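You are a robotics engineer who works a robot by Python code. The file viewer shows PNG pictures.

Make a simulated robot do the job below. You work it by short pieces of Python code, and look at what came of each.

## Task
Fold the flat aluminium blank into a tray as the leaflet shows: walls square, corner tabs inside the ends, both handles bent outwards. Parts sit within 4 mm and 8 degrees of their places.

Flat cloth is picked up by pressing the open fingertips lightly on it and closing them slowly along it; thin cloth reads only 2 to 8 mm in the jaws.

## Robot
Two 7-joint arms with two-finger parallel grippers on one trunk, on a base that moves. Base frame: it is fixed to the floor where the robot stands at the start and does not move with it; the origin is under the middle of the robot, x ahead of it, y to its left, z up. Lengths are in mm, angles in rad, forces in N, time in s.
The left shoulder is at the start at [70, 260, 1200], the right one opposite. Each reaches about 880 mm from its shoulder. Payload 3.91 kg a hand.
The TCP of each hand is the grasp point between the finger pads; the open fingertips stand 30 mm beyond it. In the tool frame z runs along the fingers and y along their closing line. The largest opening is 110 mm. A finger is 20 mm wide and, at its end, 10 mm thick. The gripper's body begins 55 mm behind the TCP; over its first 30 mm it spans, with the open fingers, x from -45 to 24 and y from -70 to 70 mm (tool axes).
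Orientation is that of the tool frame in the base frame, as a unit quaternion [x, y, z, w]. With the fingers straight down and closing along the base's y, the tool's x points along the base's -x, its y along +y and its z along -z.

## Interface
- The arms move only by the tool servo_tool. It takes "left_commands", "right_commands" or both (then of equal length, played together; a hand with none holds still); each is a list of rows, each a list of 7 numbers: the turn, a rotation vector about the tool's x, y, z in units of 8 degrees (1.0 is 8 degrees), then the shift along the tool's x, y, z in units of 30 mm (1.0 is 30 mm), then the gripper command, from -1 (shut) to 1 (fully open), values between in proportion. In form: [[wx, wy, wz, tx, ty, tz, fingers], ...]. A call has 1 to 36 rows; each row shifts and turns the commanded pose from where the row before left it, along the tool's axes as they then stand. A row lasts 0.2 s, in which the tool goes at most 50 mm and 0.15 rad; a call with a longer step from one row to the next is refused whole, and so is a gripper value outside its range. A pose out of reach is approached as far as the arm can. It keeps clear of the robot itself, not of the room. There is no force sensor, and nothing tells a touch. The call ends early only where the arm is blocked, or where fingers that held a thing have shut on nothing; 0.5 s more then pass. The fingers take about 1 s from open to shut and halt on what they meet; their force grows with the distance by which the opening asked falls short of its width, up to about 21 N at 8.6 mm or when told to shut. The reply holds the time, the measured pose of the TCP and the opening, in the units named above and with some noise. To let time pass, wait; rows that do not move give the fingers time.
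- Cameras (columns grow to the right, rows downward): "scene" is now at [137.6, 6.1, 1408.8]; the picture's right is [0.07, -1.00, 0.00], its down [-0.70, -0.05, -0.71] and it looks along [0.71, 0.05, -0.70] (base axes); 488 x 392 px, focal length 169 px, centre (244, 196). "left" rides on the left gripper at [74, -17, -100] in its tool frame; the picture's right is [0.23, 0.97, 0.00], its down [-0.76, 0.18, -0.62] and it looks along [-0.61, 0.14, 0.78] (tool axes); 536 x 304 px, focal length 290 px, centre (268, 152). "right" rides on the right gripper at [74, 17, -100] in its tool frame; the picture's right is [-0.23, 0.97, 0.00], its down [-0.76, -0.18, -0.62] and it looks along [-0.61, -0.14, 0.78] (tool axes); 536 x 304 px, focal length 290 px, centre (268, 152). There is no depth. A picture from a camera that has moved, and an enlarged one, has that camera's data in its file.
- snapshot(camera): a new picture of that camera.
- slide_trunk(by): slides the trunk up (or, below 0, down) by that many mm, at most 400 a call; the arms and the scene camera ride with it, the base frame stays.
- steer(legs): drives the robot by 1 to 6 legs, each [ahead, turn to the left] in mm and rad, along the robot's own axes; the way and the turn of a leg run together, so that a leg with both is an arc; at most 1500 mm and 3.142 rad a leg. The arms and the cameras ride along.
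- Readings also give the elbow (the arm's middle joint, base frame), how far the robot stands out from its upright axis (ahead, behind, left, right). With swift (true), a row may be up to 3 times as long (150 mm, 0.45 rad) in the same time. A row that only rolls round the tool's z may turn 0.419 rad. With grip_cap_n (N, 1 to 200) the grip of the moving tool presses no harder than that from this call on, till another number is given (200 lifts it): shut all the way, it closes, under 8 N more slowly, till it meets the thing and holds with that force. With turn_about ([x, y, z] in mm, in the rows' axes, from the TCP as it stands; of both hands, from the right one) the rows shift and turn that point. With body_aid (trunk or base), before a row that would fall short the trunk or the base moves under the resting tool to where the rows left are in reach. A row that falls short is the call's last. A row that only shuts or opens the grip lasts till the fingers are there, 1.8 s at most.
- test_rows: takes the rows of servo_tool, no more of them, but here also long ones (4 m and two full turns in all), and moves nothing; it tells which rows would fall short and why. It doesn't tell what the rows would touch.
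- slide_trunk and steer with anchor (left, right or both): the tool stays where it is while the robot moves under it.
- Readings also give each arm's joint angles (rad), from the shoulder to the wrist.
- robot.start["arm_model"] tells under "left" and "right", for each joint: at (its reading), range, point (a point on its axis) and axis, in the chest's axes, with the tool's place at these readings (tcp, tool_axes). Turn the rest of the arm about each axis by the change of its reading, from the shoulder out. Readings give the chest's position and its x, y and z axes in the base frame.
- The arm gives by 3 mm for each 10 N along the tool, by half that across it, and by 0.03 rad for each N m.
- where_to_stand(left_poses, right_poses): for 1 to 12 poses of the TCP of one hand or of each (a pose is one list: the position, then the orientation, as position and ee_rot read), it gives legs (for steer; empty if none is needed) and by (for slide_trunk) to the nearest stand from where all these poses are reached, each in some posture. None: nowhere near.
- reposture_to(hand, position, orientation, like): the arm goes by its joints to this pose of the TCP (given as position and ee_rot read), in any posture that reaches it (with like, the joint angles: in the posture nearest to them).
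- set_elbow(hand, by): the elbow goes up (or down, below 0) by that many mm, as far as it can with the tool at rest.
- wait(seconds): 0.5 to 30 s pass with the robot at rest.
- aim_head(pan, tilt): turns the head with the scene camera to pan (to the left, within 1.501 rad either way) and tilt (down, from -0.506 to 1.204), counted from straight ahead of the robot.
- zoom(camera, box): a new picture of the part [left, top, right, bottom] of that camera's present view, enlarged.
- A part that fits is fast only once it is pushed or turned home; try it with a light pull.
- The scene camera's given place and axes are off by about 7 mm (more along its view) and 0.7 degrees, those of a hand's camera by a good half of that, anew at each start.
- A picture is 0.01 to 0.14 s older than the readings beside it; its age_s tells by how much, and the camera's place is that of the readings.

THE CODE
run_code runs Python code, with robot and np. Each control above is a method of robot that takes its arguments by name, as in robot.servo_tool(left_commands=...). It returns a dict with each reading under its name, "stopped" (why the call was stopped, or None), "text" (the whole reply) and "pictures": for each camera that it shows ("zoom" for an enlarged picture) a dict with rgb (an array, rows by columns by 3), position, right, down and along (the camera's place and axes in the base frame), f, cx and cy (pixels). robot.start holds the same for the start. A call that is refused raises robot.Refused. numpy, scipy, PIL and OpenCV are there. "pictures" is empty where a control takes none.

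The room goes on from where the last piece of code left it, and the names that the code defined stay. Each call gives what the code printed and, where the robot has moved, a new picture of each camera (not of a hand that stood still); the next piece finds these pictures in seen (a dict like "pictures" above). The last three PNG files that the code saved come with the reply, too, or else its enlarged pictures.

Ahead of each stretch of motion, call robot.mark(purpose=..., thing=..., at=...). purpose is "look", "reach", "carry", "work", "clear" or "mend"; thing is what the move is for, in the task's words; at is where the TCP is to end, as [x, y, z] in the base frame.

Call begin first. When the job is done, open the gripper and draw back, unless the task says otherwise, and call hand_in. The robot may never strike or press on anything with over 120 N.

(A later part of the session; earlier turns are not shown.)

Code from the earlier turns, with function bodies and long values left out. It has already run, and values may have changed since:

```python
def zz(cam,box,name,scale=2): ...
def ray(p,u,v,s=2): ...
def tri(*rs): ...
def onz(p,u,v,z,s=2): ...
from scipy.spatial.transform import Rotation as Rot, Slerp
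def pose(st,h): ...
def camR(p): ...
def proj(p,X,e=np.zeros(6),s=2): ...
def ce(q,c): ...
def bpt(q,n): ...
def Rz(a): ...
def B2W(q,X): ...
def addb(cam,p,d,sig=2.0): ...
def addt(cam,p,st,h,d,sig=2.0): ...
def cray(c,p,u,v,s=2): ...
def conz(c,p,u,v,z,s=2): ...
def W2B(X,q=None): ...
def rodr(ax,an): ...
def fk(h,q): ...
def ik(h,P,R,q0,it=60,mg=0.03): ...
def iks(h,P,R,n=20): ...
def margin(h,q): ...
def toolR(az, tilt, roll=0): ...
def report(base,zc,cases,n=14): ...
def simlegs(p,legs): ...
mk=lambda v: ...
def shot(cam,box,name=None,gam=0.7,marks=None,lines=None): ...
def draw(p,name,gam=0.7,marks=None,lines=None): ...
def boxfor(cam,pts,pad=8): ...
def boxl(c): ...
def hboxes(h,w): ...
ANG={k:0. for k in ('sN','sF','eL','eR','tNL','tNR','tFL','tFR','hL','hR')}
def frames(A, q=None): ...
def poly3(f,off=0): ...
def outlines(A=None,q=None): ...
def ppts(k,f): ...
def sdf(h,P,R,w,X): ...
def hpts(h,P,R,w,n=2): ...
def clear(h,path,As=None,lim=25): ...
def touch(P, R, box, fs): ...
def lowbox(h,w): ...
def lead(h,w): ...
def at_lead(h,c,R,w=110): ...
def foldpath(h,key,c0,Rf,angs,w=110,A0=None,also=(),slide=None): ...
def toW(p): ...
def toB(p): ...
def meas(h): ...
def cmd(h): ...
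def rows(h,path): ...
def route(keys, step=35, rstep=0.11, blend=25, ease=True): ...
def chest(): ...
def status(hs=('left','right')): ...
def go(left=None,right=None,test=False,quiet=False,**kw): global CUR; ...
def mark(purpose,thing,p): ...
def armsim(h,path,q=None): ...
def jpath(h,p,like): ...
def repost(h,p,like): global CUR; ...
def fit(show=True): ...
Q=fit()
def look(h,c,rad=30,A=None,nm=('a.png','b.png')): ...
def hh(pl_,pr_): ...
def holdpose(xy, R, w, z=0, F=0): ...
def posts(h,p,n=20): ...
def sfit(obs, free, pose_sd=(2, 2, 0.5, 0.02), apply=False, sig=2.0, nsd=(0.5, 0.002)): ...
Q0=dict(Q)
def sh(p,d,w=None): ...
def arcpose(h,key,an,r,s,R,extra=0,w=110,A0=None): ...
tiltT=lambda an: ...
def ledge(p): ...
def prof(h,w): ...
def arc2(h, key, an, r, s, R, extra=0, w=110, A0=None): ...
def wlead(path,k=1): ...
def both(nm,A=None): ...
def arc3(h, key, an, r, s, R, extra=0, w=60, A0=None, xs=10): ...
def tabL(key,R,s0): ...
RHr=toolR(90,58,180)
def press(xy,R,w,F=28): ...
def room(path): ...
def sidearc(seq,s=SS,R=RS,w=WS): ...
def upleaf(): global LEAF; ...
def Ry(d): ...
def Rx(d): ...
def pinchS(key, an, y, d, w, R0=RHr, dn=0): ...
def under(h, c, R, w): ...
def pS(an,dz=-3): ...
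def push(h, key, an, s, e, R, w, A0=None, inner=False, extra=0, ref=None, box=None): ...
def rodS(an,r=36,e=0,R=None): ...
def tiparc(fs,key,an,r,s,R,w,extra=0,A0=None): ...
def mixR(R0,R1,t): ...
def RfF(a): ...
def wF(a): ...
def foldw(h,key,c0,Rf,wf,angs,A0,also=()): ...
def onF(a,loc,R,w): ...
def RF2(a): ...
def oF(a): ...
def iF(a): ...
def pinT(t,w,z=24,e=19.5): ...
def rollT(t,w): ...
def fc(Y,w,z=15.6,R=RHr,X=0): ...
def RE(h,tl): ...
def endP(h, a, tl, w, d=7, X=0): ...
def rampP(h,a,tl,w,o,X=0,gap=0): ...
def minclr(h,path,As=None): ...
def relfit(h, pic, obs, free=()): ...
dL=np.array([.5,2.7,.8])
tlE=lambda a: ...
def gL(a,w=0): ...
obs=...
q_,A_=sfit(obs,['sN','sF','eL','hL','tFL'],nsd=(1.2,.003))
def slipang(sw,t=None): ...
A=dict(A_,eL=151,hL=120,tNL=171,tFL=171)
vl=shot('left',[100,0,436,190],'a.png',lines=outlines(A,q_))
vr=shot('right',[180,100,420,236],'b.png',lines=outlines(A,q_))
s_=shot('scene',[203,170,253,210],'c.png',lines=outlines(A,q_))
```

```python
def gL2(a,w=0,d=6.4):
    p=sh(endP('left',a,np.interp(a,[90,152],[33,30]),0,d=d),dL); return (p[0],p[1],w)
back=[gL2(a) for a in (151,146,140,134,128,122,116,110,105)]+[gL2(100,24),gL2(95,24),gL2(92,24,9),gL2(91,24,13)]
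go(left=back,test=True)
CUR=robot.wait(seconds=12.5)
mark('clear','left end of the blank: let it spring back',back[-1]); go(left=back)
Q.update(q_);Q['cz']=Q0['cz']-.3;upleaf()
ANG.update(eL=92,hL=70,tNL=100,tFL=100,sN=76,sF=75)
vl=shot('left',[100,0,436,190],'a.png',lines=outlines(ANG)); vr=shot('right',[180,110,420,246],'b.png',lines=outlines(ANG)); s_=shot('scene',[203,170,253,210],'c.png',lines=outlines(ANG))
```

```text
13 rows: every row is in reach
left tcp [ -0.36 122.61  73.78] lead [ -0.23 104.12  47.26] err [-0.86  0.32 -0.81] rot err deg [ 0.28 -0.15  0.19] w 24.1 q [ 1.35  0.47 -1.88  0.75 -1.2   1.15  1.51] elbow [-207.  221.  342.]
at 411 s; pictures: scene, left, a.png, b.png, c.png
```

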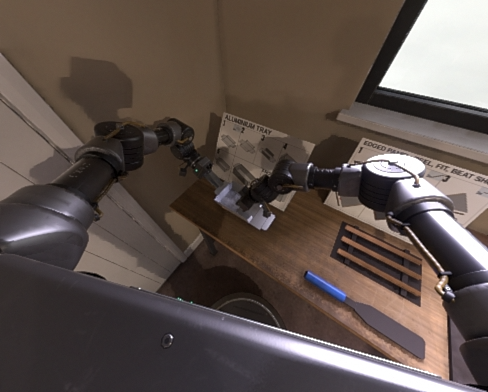

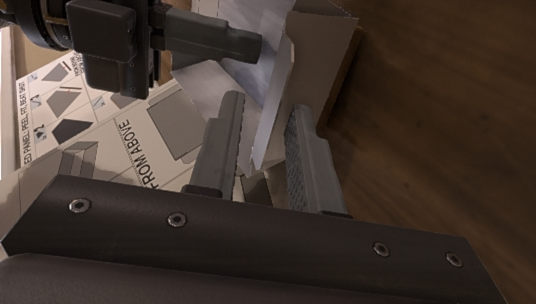

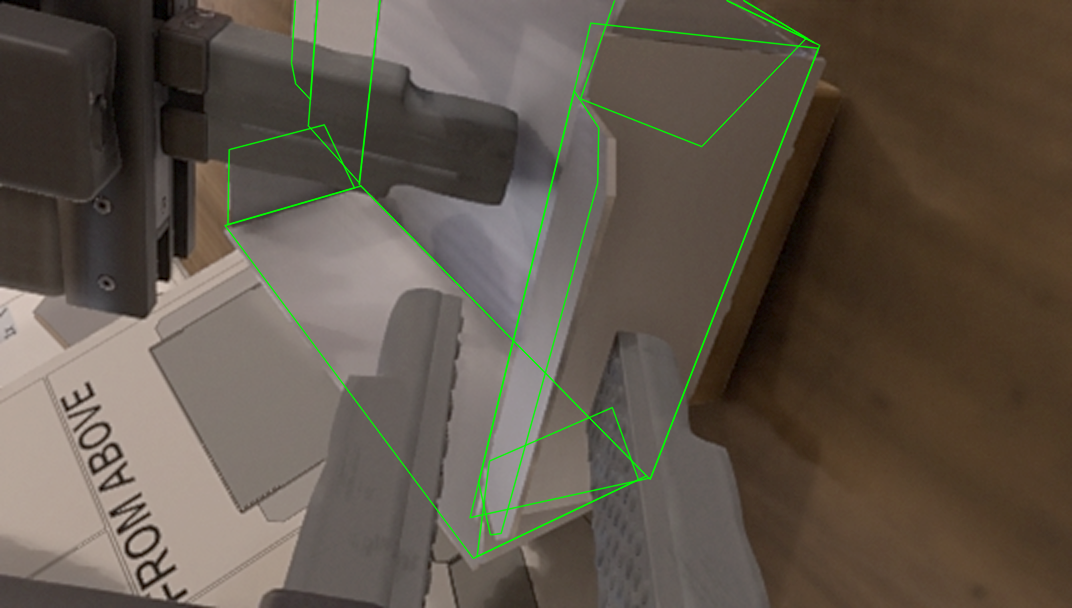

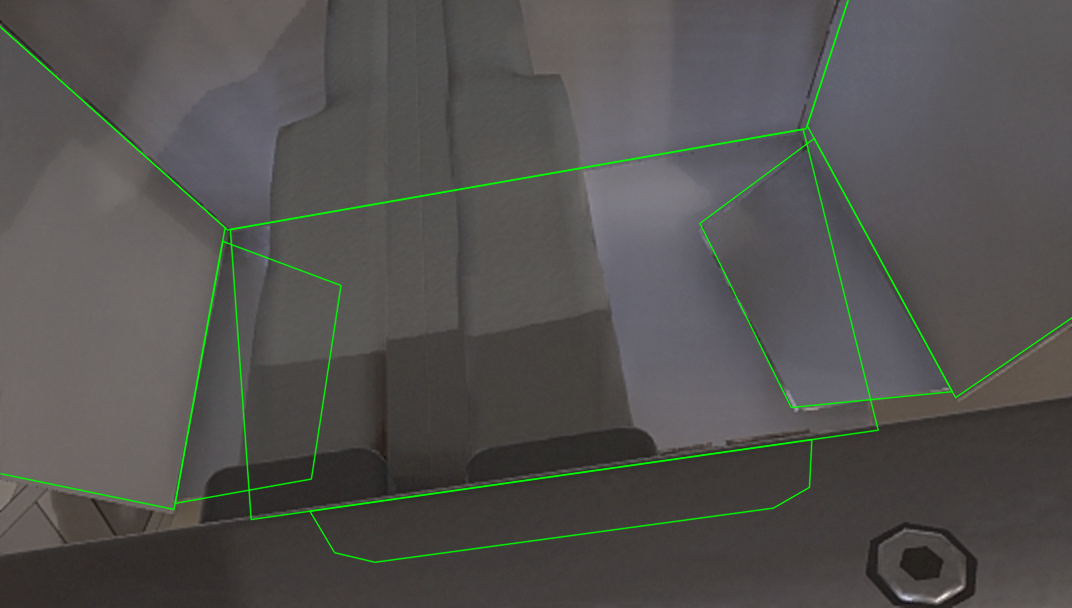

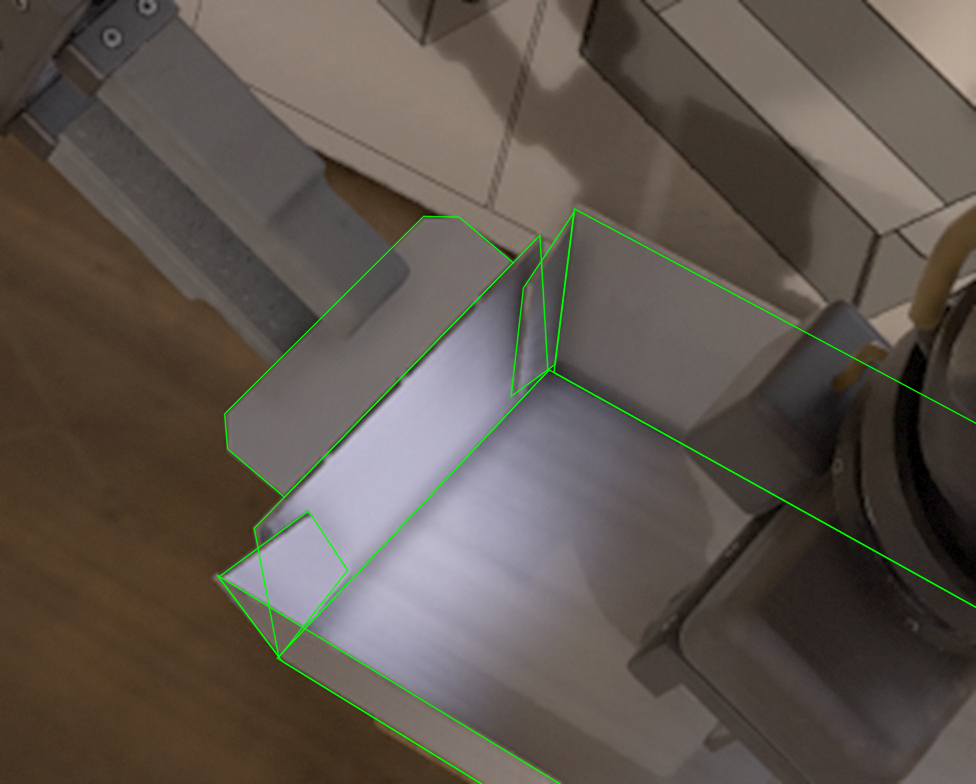

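```python
ANG.update(sN=75,sF=74.5,hL=71,tNL=101,tFL=102,tNR=86,tFR=88)
RLh=RE('left',82); HL=(1,6)
def hold2(R,xy,z,F=0):
    U=np.array([[0,y,30.] for y in (-6,6)])@R.T; c=U[U[:,2].argmin()]; P=np.array([xy[0],xy[1],z])-c
    return (P+R@(np.array([.16,.16,.3])*(R.T@[0,0,-F])),R,0)
def press2(R,xy,F): return [hold2(R,xy,3),hold2(R,xy,-.4),hold2(R,xy,-.4,F*.4),hold2(R,xy,-.4,F*.75),hold2(R,xy,-.4,F)]
pl=press2(RLh,HL,45); c=cmd('left')
pL=route([c,sh(c,[0,8,7]),(c[0]+[0,6,30],RE('left',42),24),(np.array([1,70,108.]),RE('left',64),0),sh(pl[0],[0,10,48]),pl[0]],step=34,rstep=.14,blend=10)+pl[1:]
r0=holdpose((0,-5.5),RHr,0,z=-2); hkR=rampP('right',-2.4,50,28,8); preR=sh(hkR,[0,-9,3])
pR=[r0]+route([r0,sh(r0,[0,-8,16]),(np.array([0,-90,66.]),mixR(RHr,hkR[1],.45),10),(np.array([0,-155,45.]),mixR(RHr,hkR[1],.85),28),preR],step=32,rstep=.15,blend=10)
print(cmd('right')[0],r0[0],len(pL),len(pR))
pL2=[c]*2+pL
def mxr(pp): return max(np.degrees(np.linalg.norm(Rot.from_matrix(a[1].T@b[1]).as_rotvec())) for a,b in zip(pp[:-1],pp[1:])),max(np.linalg.norm(a[0]-b[0]) for a,b in zip(pp[:-1],pp[1:]))
print('L',clear('left',pL[:-3]),'\nR',clear('right',pR[1:]),hh(pL2,pR),mxr([c]+pL),mxr(pR)); room(pL)
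gus=[endP('right',a,tlE(a),0,d=6.4) for a in np.linspace(50,155,12)]
print(hh([pl[1]],gus)); go(left=pL2,right=pR+gus,test=True)
```

```text
[ -0.3  -10.11  18.61] [ -0.   -12.92  28.74] 16 17
L fl -0.3(tp@12), hL 5.1(tp@0), eL 23.6(tp@4) 
R hR 1.5(tm@14), fl 9.1(tm@0), table 13.6(@15), eR 14.4(tp@15), tNR 16.7(tp@8), tFR 19.1(tm@7) (np.float64(76.1), 'L:rail', 'R:rail', 10) (np.float64(6.6985613619452025), np.float64(22.113387204197448)) (np.float64(7.562829459654003), np.float64(14.289228447844092))
max Y elbow,wrist [246.82 269.07] knob centre dist 258 last q [ 1.29  0.36 -1.63  1.43 -1.29 -0.12  2.25] [-182.  178.  329.]
(np.float64(27.0), 'L:fm', 'R:tp', 11)
29 rows: every row is in reach
at 411 s; pictures: scene
```

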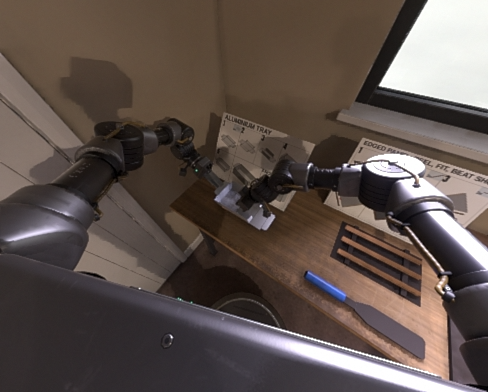

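```python
r0=holdpose((0,-6),RHr,0,z=-2)
pR=[r0]+route([r0,sh(r0,[0,-8,16]),(np.array([0,-90,62.]),mixR(RHr,hkR[1],.45),10),(np.array([0,-168,50.]),mixR(RHr,hkR[1],.92),28),preR],step=32,rstep=.15,blend=8)
print(clear('right',pR[1:]),hh(pL2,pR),mxr(pR))
if minclr('right',pR[1:])>3:
    mark('reach','right end of the blank: handle edge',preR); go(left=pL2,right=pR)
    vr=shot('right',[100,0,436,190],'a.png',lines=outlines(ANG)); vl=shot('left',[0,0,536,304],'b.png',lines=outlines(ANG)); s_=shot('scene',[208,176,289,241],'c.png',lines=outlines(ANG))
```

```text
hR 5.5(tm@15), fl 9.2(tm@0), table 13.6(@15), eR 14.4(tp@15), tNR 16.6(tp@8), tFR 18.4(tm@7) (np.float64(76.5), 'L:rail', 'R:rail', 10) (np.float64(7.57141181681458), np.float64(14.080092257256844))
left tcp [ 3.27  5.17 29.38] lead [ 3.38  1.1  -0.34] err [ 2.27  1.81 12.62] rot err deg [ 0.2  -0.21  0.11] w 0.0 q [ 1.41  0.34 -1.82  1.48 -1.16 -0.02  2.33] elbow [-170.  180.  364.]
right tcp [  -0.48 -167.78   24.28] lead [  -0.25 -159.38   -7.89] err [-0.48  2.19 -0.7 ] rot err deg [ 0.2  -0.43  0.03] w 28.7 q [ 1.04  0.53 -1.58  1.89 -0.64 -0.48  2.87] elbow [  54. -570.  258.]
at 416 s; pictures: scene, right, left, a.png, b.png, c.png
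```

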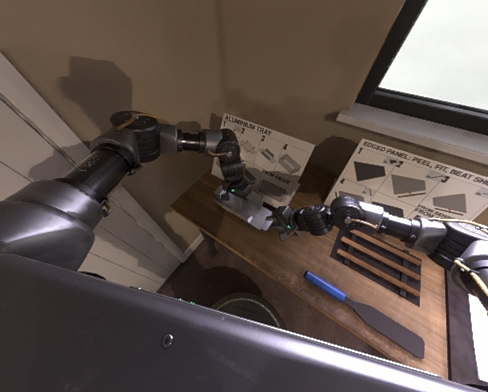

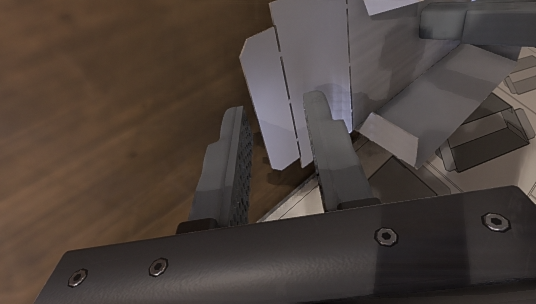

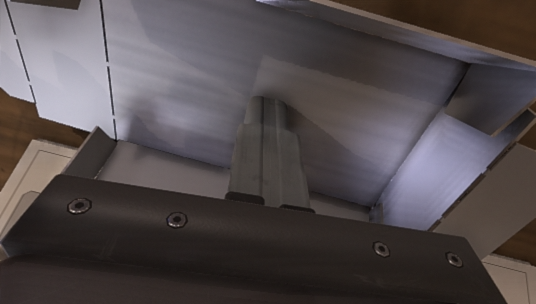

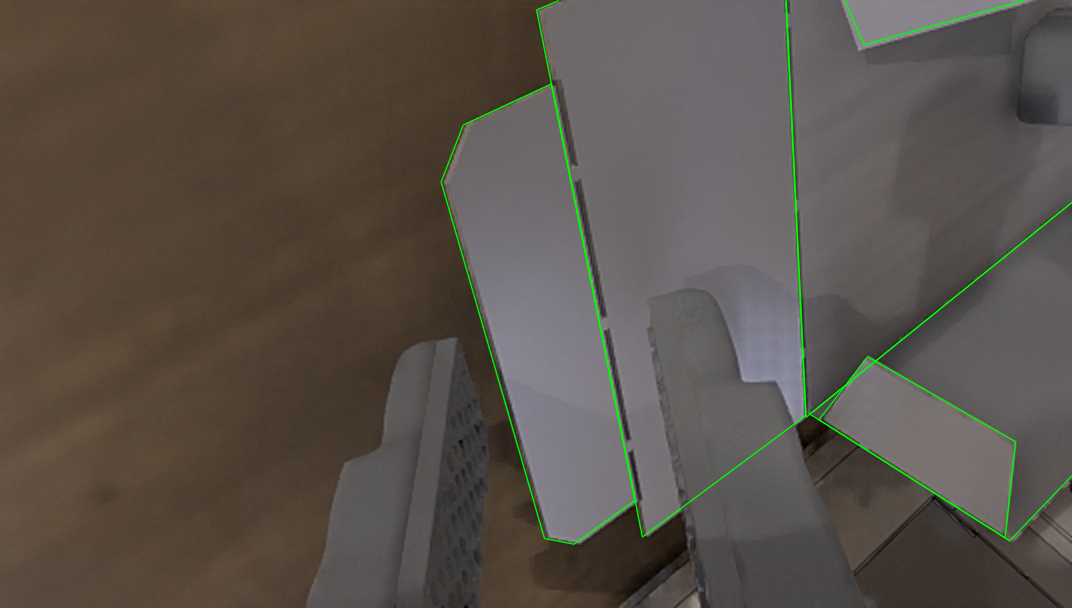

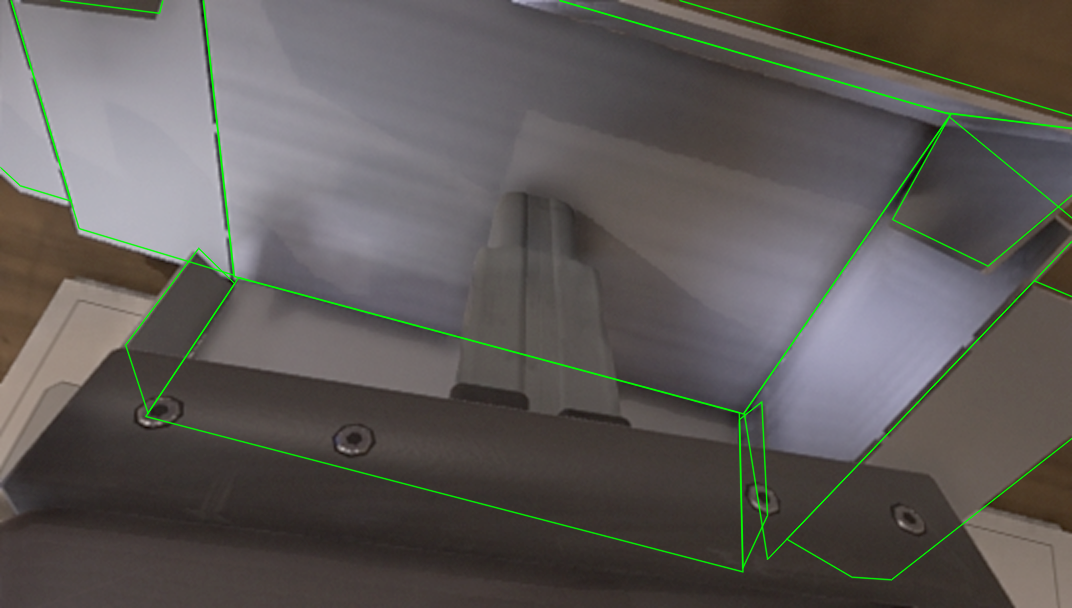

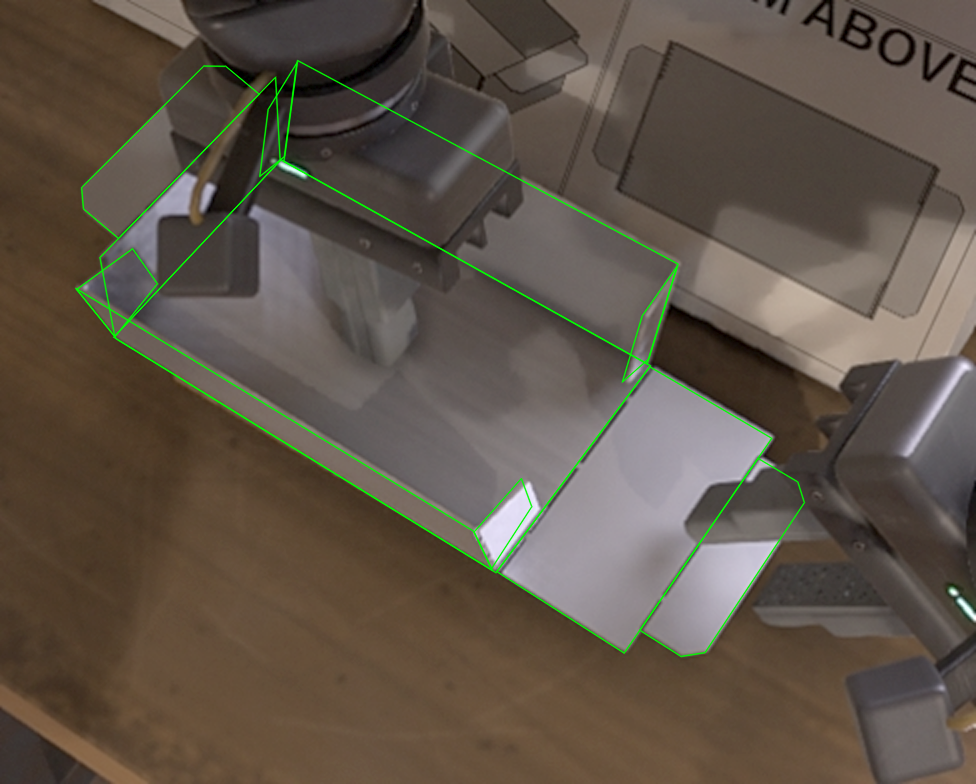

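```python
d,dc=relfit('right',vr,[('eR',3,(539,9)),('eR',2,(645,536)),('hR',4,(444,181)),('hR',5,(464,125)),('hR',3,(548,538)),('hR',2,(579,544)),('fl',1,(809,414)),('fl',(0,1),(789,30)),('tNR',3,(860,48)),('tFR',3,(869,357)),('tFR',2,(1016,443)),('sF',3,(1012,540))],('eR','sN','sF','tFR','tNR'))
dR=np.array([0,-.8,0.]); print(d-dc)
a1=np.linspace(-2.4,50,9)
ph1=[sh(rampP('right',-2.4,50,28,8,gap=2),dR)]+[sh(rampP('right',a,50,np.interp(a,[20,50],[28,14]),np.interp(a,[-2.4,18,50],[8,9,15.5])),dR) for a in a1]
mark('work','right end of the blank: fold it up',ph1[-1]); go(right=ph1)
A=dict(ANG,eR=47,hR=-4)
vr=shot('right',[100,0,436,190],'a.png',lines=outlines(A)); s_=shot('scene',[208,176,289,241],'c.png',lines=outlines(A))
```

```text
blank shift [-0.4  0.3  0.3] ± [0.3 0.3 0.3] yaw 0.29 cam reading - cmd [ 0.4  1.6 -0.8] {'eR': '-2.2±0.3', 'sN': '79.8±6.1', 'sF': '74.0±0.5', 'tFR': '86.2±1.0', 'tNR': '88.2±8.6'} res [-0.3 -0.1  0.3 -0.1 -0.1  0.4  0.8 -0.2 -0.   0.  -0.7 -0.2 -0.3  0.5  0.1 -0.1 -0.2 -0.2 -0.   0.4  0.2 -0.1 -0.3]
[-0.84 -1.3   1.08]
right tcp [   0.44 -137.17   71.58] lead [   0.35 -123.7    43.74] err [ 0.44 -0.82  1.01] rot err deg [-0.05  0.14  0.11] w 15.1 q [ 1.06  0.44 -1.42  1.9  -0.87 -0.49  3.01] elbow [  62. -536.  261.]
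at 418 s; pictures: scene, right, a.png, c.png
```

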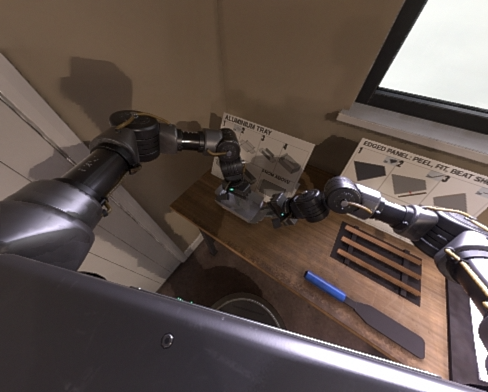

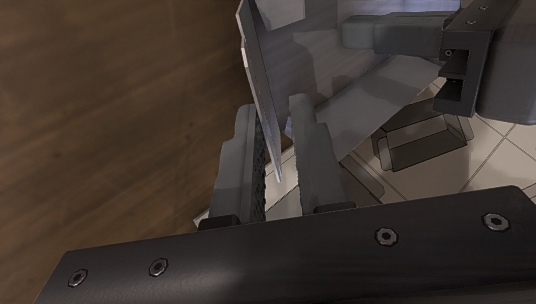

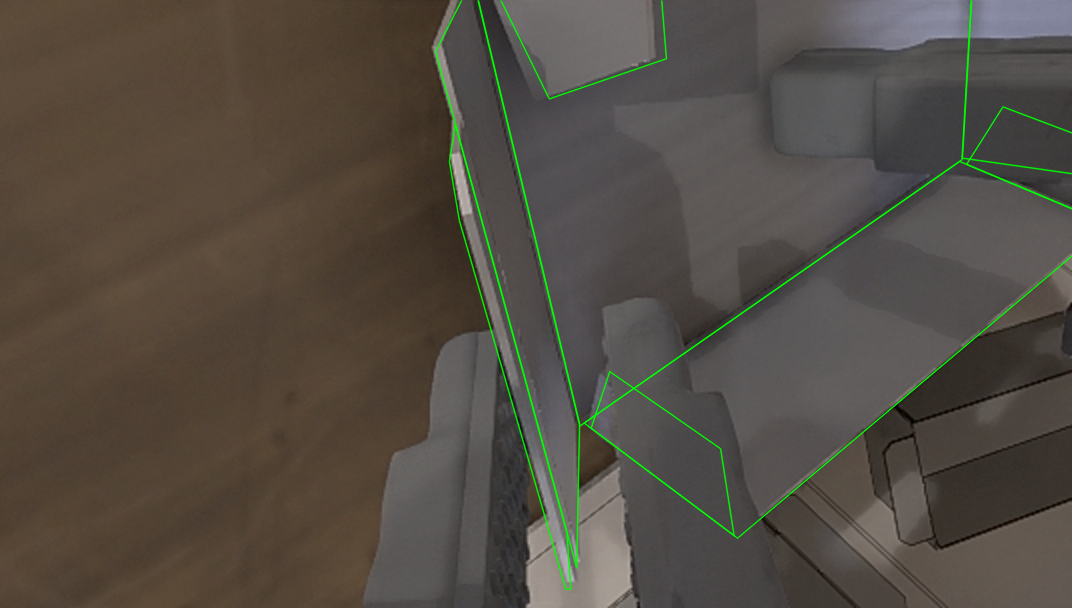

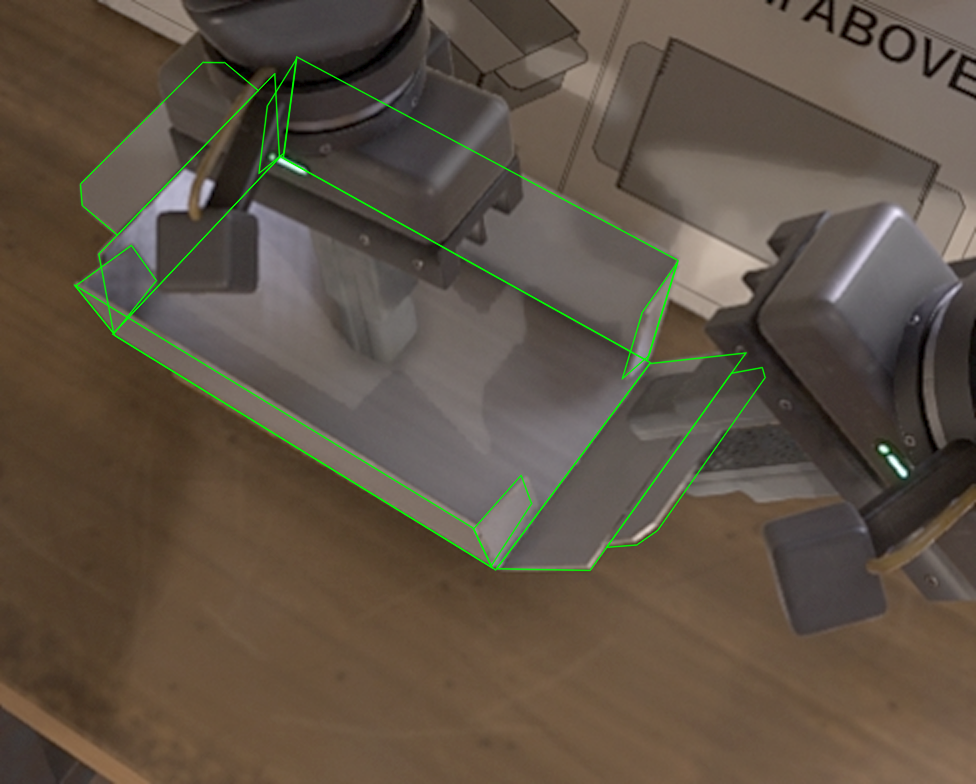

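```python
dR=np.array([0,-.3,.5])
def gR(a,w=0): return sh(endP('right',a,tlE(a),w,d=6.4),dR)
pth=[gR(50),gR(50)]+[gR(a) for a in (57,64,71,78,85,91,96,101,106,111,116,121,126,131,136,140,144,147)]
mark('work','right end of the blank: fold it up and past square',gR(154)); go(right=pth)
A=dict(ANG,eR=143,hR=110,tNR=167,tFR=167,sN=69,sF=69)
vr=shot('right',[100,0,436,190],'a.png',lines=outlines(A)); vl=shot('left',[0,0,336,190],'b.png',lines=outlines(A)); s_=shot('scene',[230,190,280,230],'c.png',lines=outlines(A))
```

```text
right tcp [ -0.33 -78.58  49.68] lead [ -0.31 -53.21  33.66] err [-0.33 -5.58  2.87] rot err deg [-0.28 -0.02 -0.04] w 0.4 q [ 0.8   0.39 -1.3   1.74 -0.46 -0.39  2.54] elbow [  12. -541.  181.]
at 423 s; pictures: scene, right, a.png, b.png, c.png
```

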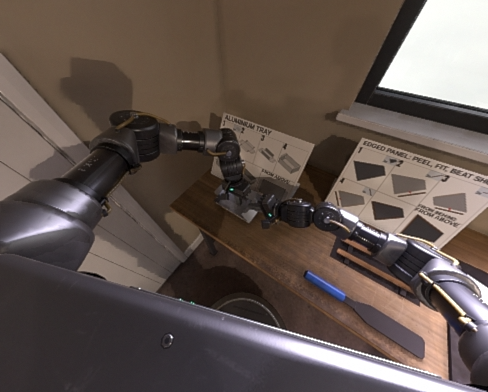

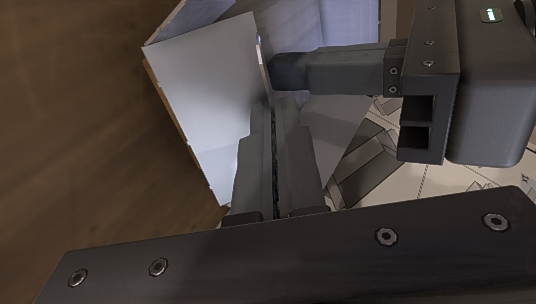

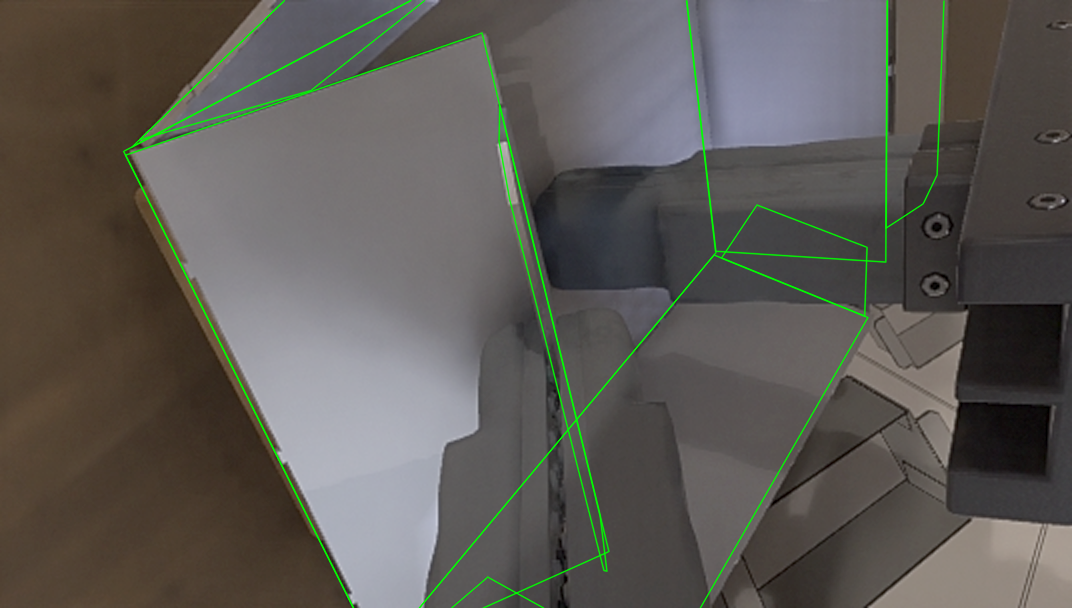

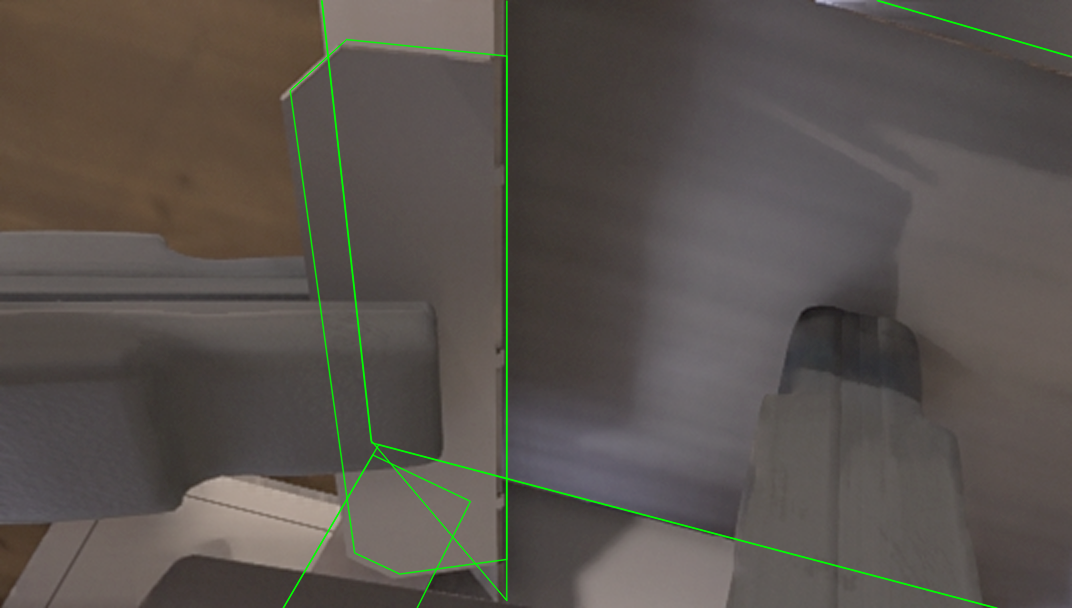

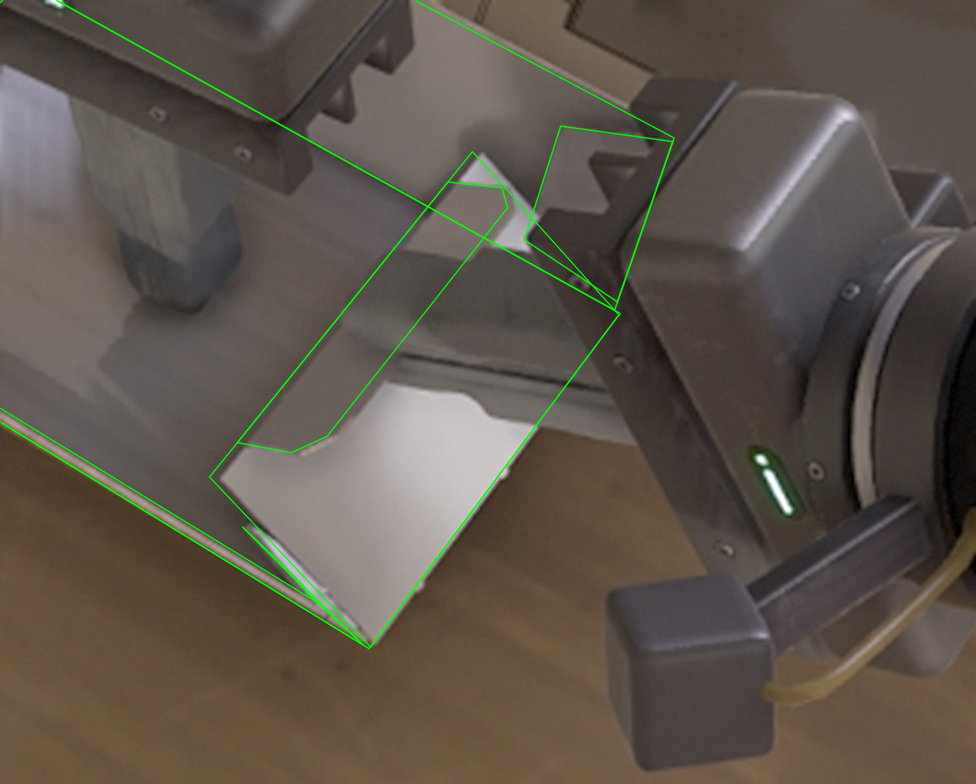

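```python
go(right=[gR(a) for a in (150,153,155.7)])
A=dict(ANG,eR=151,hR=120,tNR=170,tFR=170,sN=64,sF=64)
vr=shot('right',[100,0,436,190],'a.png',lines=outlines(A)); s_=shot('scene',[230,190,280,230],'c.png',lines=outlines(A))
```

```text
right tcp [ -0.4  -76.17  45.58] lead [ -0.33 -50.3   30.4 ] err [-0.4  -6.35  6.43] rot err deg [-0.03 -0.17 -0.05] w 0.4 q [ 0.77  0.39 -1.3   1.71 -0.42 -0.36  2.5 ] elbow [   2. -545.  180.]
at 424 s; pictures: scene, right, a.png, c.png
```

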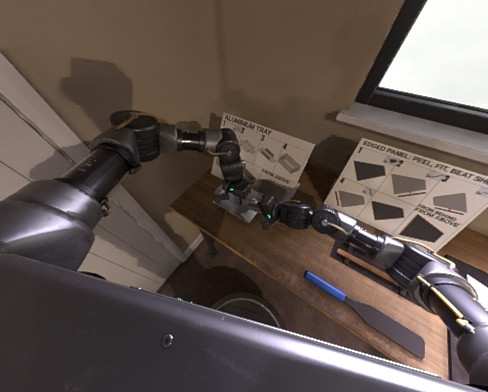

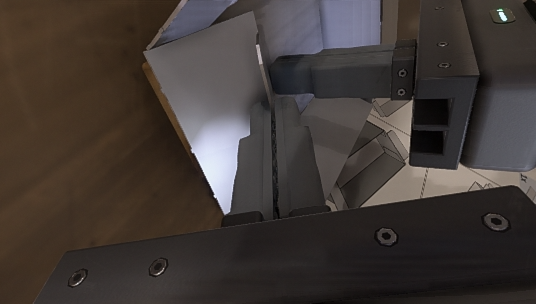

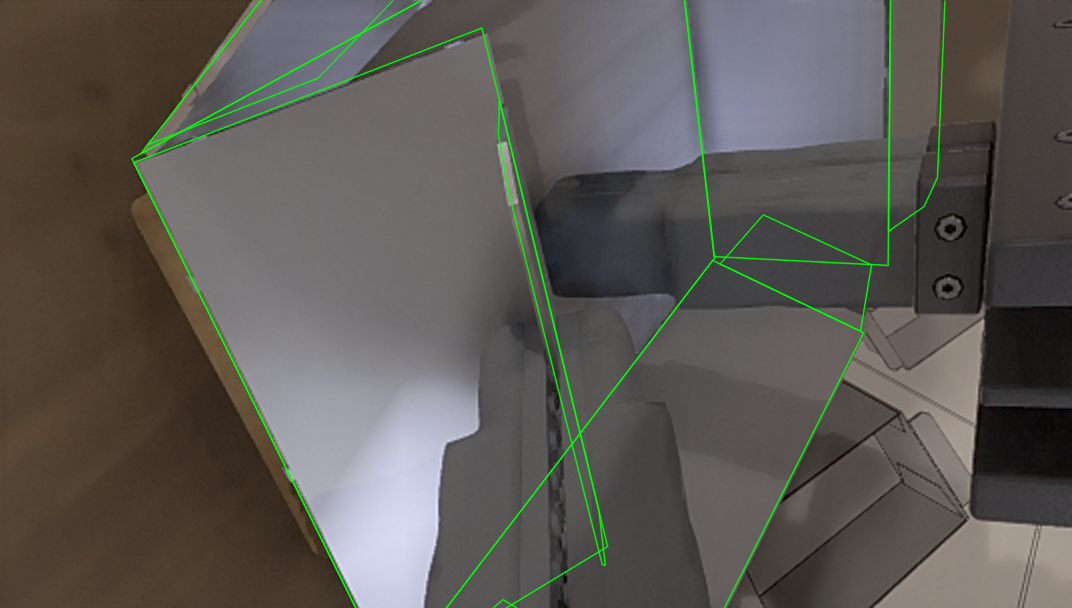

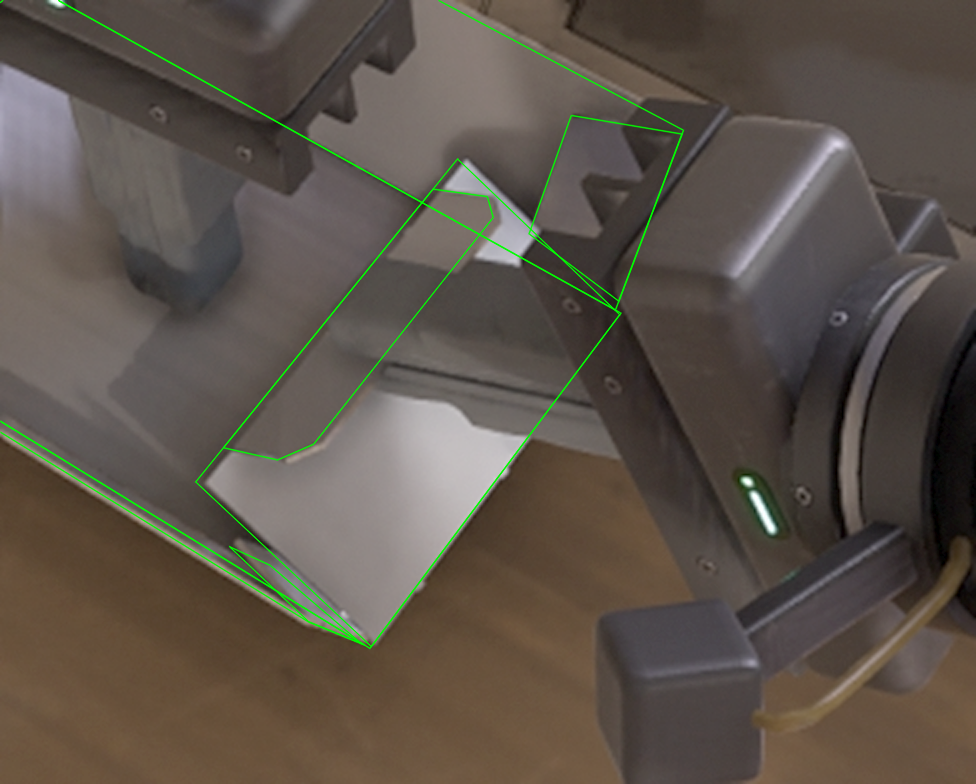

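```python
sv=dict(ANG); ANG.update(A); vl=shot('left',[0,0,336,190],'b.png',lines=outlines(A))
obs=[(vr,'eR',3,(484,34)),(vr,'eR',0,(135,162)),(vr,'hR',5,(502,143)),(vr,'hR',4,(513,205)),(vr,'fl',(0,1),(330,553)),(vr,'sF',2,(865,333)),(vr,'eL',(2,3),(887,60)),
(s_,'eR',3,(206,482)),(s_,'eR',2,(467,161)),(s_,'eR',0,(375,643)),(s_,'hR',5,(286,462)),(s_,'hR',4,(322,447)),(s_,'fl',(0,1),(470,520)),(s_,'sF',(2,3),(560,55)),(s_,'sN',3,(305,625))]
q_,A_=sfit(obs,['sN','sF','eR','hR','eL'],nsd=(1.2,.003))
```

```text
shift [ 0.41 -0.04 -0.06] yaw deg -0.05 {'sN': '62.5±0.5', 'sF': '62.9±0.9', 'eR': '149.1±0.6', 'hR': '119.8±0.9', 'eL': '95.3±2.2'} res [ 2.  -0.8  0.3  2.3 -0.2 -0.5 -1.1 -2.1 -0.6 -1.   1.4 -0.  -1.3 -1.  -0.4 -1.9  0.2  1.8  0.2 -1.1  0.4 -1.1 -0.3 -2.3  1.7  1. ]
at 424 s; pictures: b.png
```

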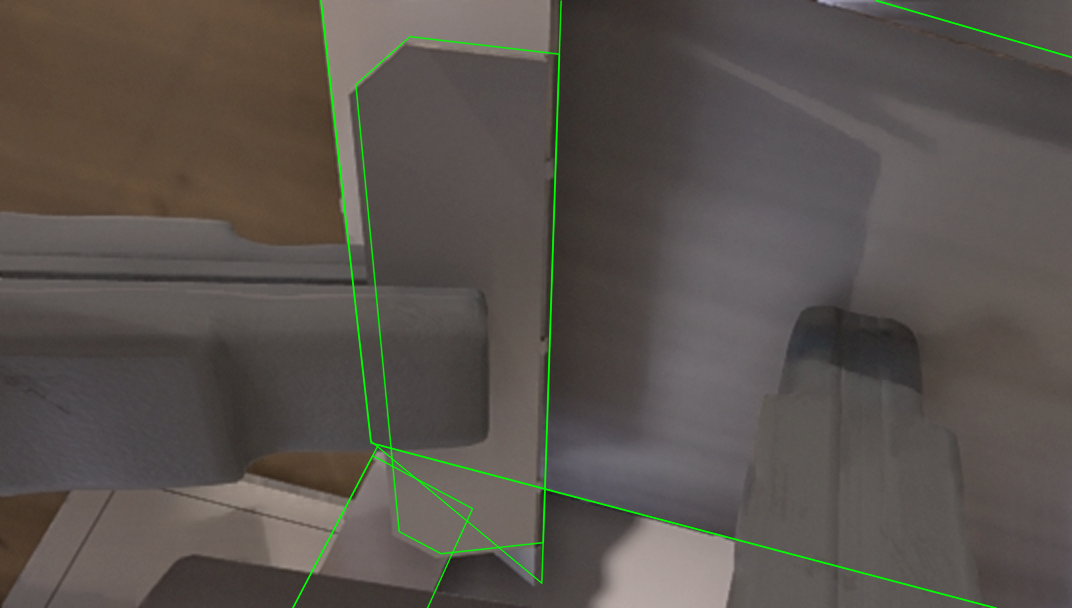

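```python
go(right=[gR(157.2)]); CUR=robot.wait(seconds=12.5); status(('right',))
def gR2(a,w=0,d=6.4):
    p=sh(endP('right',a,np.interp(a,[90,152],[33,30]),0,d=d),dR); return (p[0],p[1],w)
back=[gR2(a) for a in (152,146,140,134,128,122,116,110,105)]+[gR2(100,24),gR2(95,24),gR2(92,24,9),gR2(91,24,13)]
mark('clear','right end of the blank: let it spring back',back[-1]); go(right=back)
Q.update(q_);Q['cz']=Q0['cz']-.3;upleaf()
ANG.update(eR=90,hR=71,tNR=101,tFR=101,sN=75,sF=74,eL=92)
vr=shot('right',[100,0,436,190],'a.png',lines=outlines(ANG)); vl=shot('left',[0,0,536,304],'b.png',lines=outlines(ANG)); s_=shot('scene',[203,176,284,241],'c.png',lines=outlines(ANG))
```

```text
right tcp [ -0.62 -73.38  41.08] lead [ -0.57 -47.54  25.85] err [-0.62 -4.09  3.15] rot err deg [-0.14 -0.02 -0.1 ] w 0.4 q [ 0.77  0.39 -1.3   1.7  -0.41 -0.36  2.49] elbow [   3. -539.  177.]
right tcp [ -0.77 -72.09  41.08] lead [ -0.62 -46.28  25.78] err [-0.77 -2.8   3.15] rot err deg [-0.28 -0.23 -0.21] w 0.4 q [ 0.77  0.38 -1.3   1.7  -0.41 -0.36  2.48] elbow [   2. -537.  176.]
right tcp [  -0.99 -117.61   75.38] lead [ -0.94 -98.96  48.88] err [-0.99  2.29  1.09] rot err deg [ 0.29  0.04 -0.24] w 24.5 q [ 0.82  0.51 -1.28  1.89 -0.52 -0.42  2.63] elbow [  17. -578.  198.]
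at 440 s; pictures: scene, right, a.png, b.png, c.png
```

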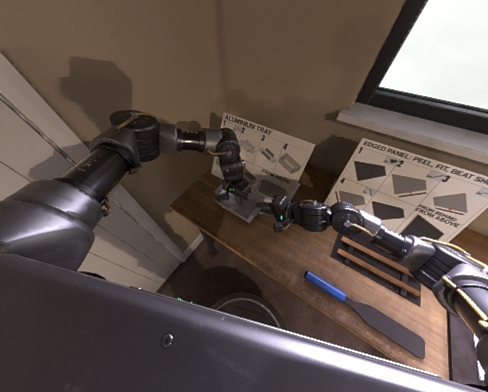

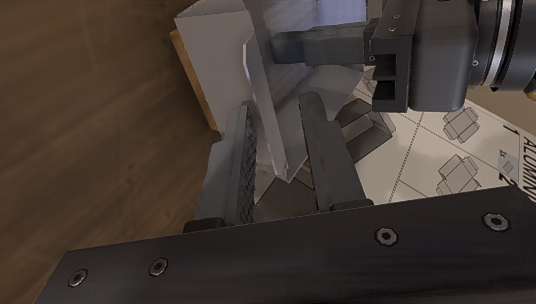

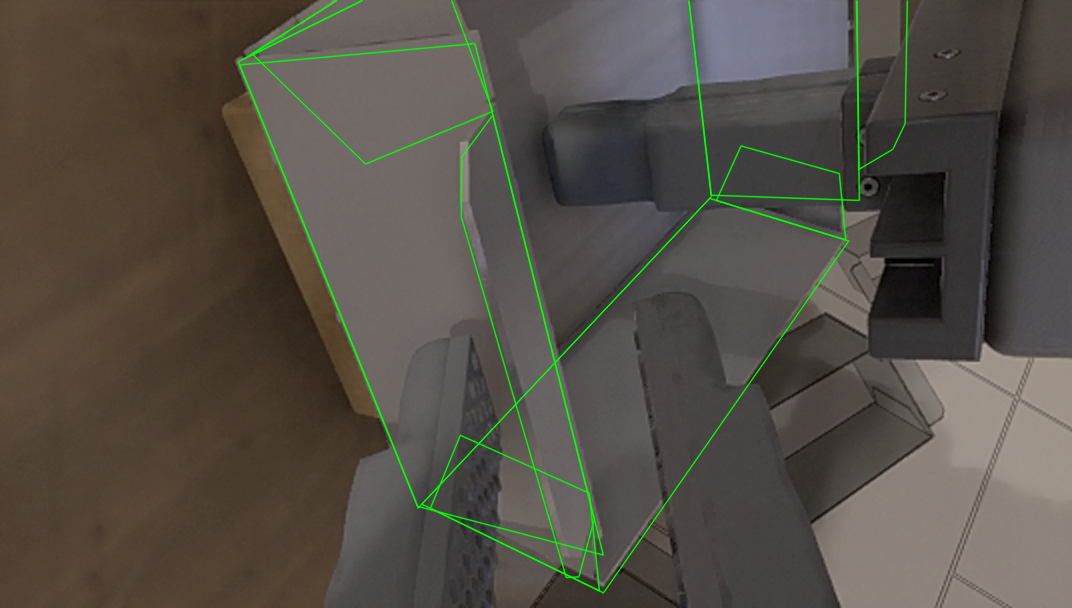

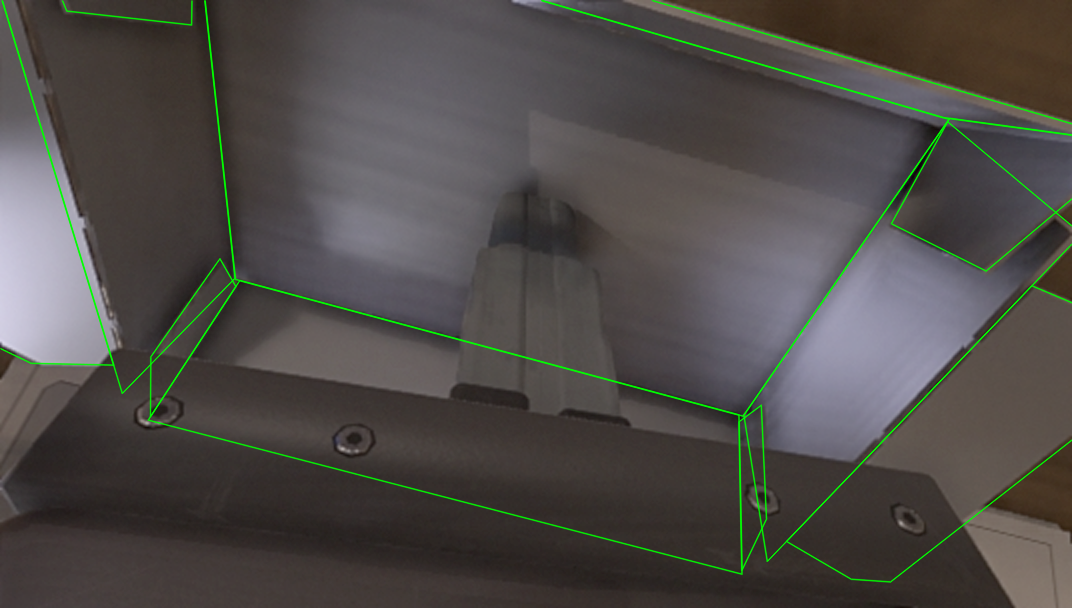

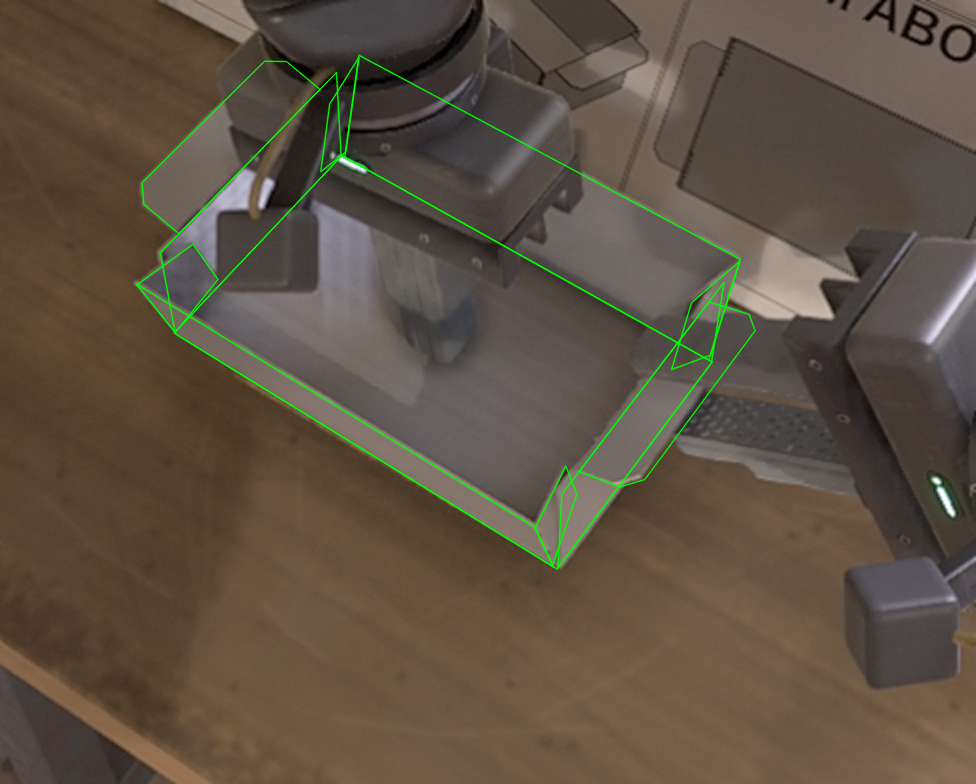

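```python
ANG.update(eR=92.5,hR=72,sN=75,sF=74)
YW=-56
def oF(a): return push('right','sF',a,YW,39,RHr,20,ref=[10,-10,30])[0]
def oN(a): return push('right','sN',a,YW,39,RHr,20,ref=[10,10,30],box=lowbox('left',20))[0]
c=cmd('right'); s0=sh(oF(74),[4,0,0])
pR=route([c,sh(c,[0,-10,6]),(c[0]+[6,-10,28],mixR(c[1],RHr,.15),22),(np.array([45,-92,100.]),mixR(c[1],RHr,.8),20),sh(s0,[0,-4,20]),s0],step=32,rstep=.155,blend=8)
pF=[oF(a) for a in (76,81,86,90,92.5)]+[sh(oF(92.5),[4,0,1]),sh(oF(92.5),[6,0,8])]
print(len(pR),mxr([c]+pR),clear('right',pR),'|',clear('right',pF,[dict(ANG,sF=a) for a in (76,81,86,90,92.5,91,91)]),hh([meas('left')],pR+pF+[oN(74),oN(92)]))
go(right=pR+pF,test=True)
```

```text
16 (np.float64(8.096389311155717), np.float64(12.29334622267769)) sF 4.5(tm@15), hR 6.1(tm@7), tFR 13.7(tp@15), eR 14.6(tp@15) | sF 0.5(tm@0), tFR 14.2(tp@0), eR 14.9(tp@0), hR 14.9(tp@0) (np.float64(14.8), 'L:rail', 'R:fp', 22)
23 rows: every row is in reach
at 440 s; pictures: scene
```

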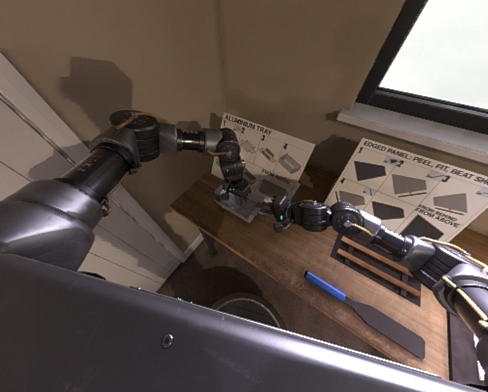

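```python
YW=-59; s0=sh(oF(74),[4.5,0,0])
pR=route([c,sh(c,[0,-11,6]),(c[0]+[6,-12,28],mixR(c[1],RHr,.15),22),(np.array([45,-95,101.]),mixR(c[1],RHr,.8),20),sh(s0,[0,-4,20]),s0],step=32,rstep=.155,blend=8)
pF=[oF(a) for a in (76,81,86,90,92.5)]+[oF(92.5),sh(oF(92.5),[4,0,1]),sh(oF(92.5),[7,-1,8])]
print(mxr([c]+pR),clear('right',pR))
mark('work','far long side of the tray: push it square',pF[4]); go(right=pR+pF)
ANG.update(sF=90,eR=91,eL=91)
vr=shot('right',[0,0,536,304],'a.png',lines=outlines(ANG)); vl=shot('left',[0,0,536,304],'b.png',lines=outlines(ANG)); s_=shot('scene',[203,176,284,241],'c.png',lines=outlines(ANG))
```

```text
(np.float64(7.660897476380663), np.float64(11.483703819588651)) sF 5.0(tm@16), hR 7.1(tm@8), tFR 11.2(tp@16), eR 12.1(tp@16)
right tcp [ 45.55 -65.55  78.98] lead [ 56.39 -49.58  53.65] err [-1.01  1.87  1.76] rot err deg [ 0.33 -0.1  -0.36] w 21.4 q [ 1.32  0.21 -1.63  1.55 -0.87 -0.28  1.56] elbow [  78. -439.  335.]
at 446 s; pictures: scene, right, a.png, b.png, c.png
```

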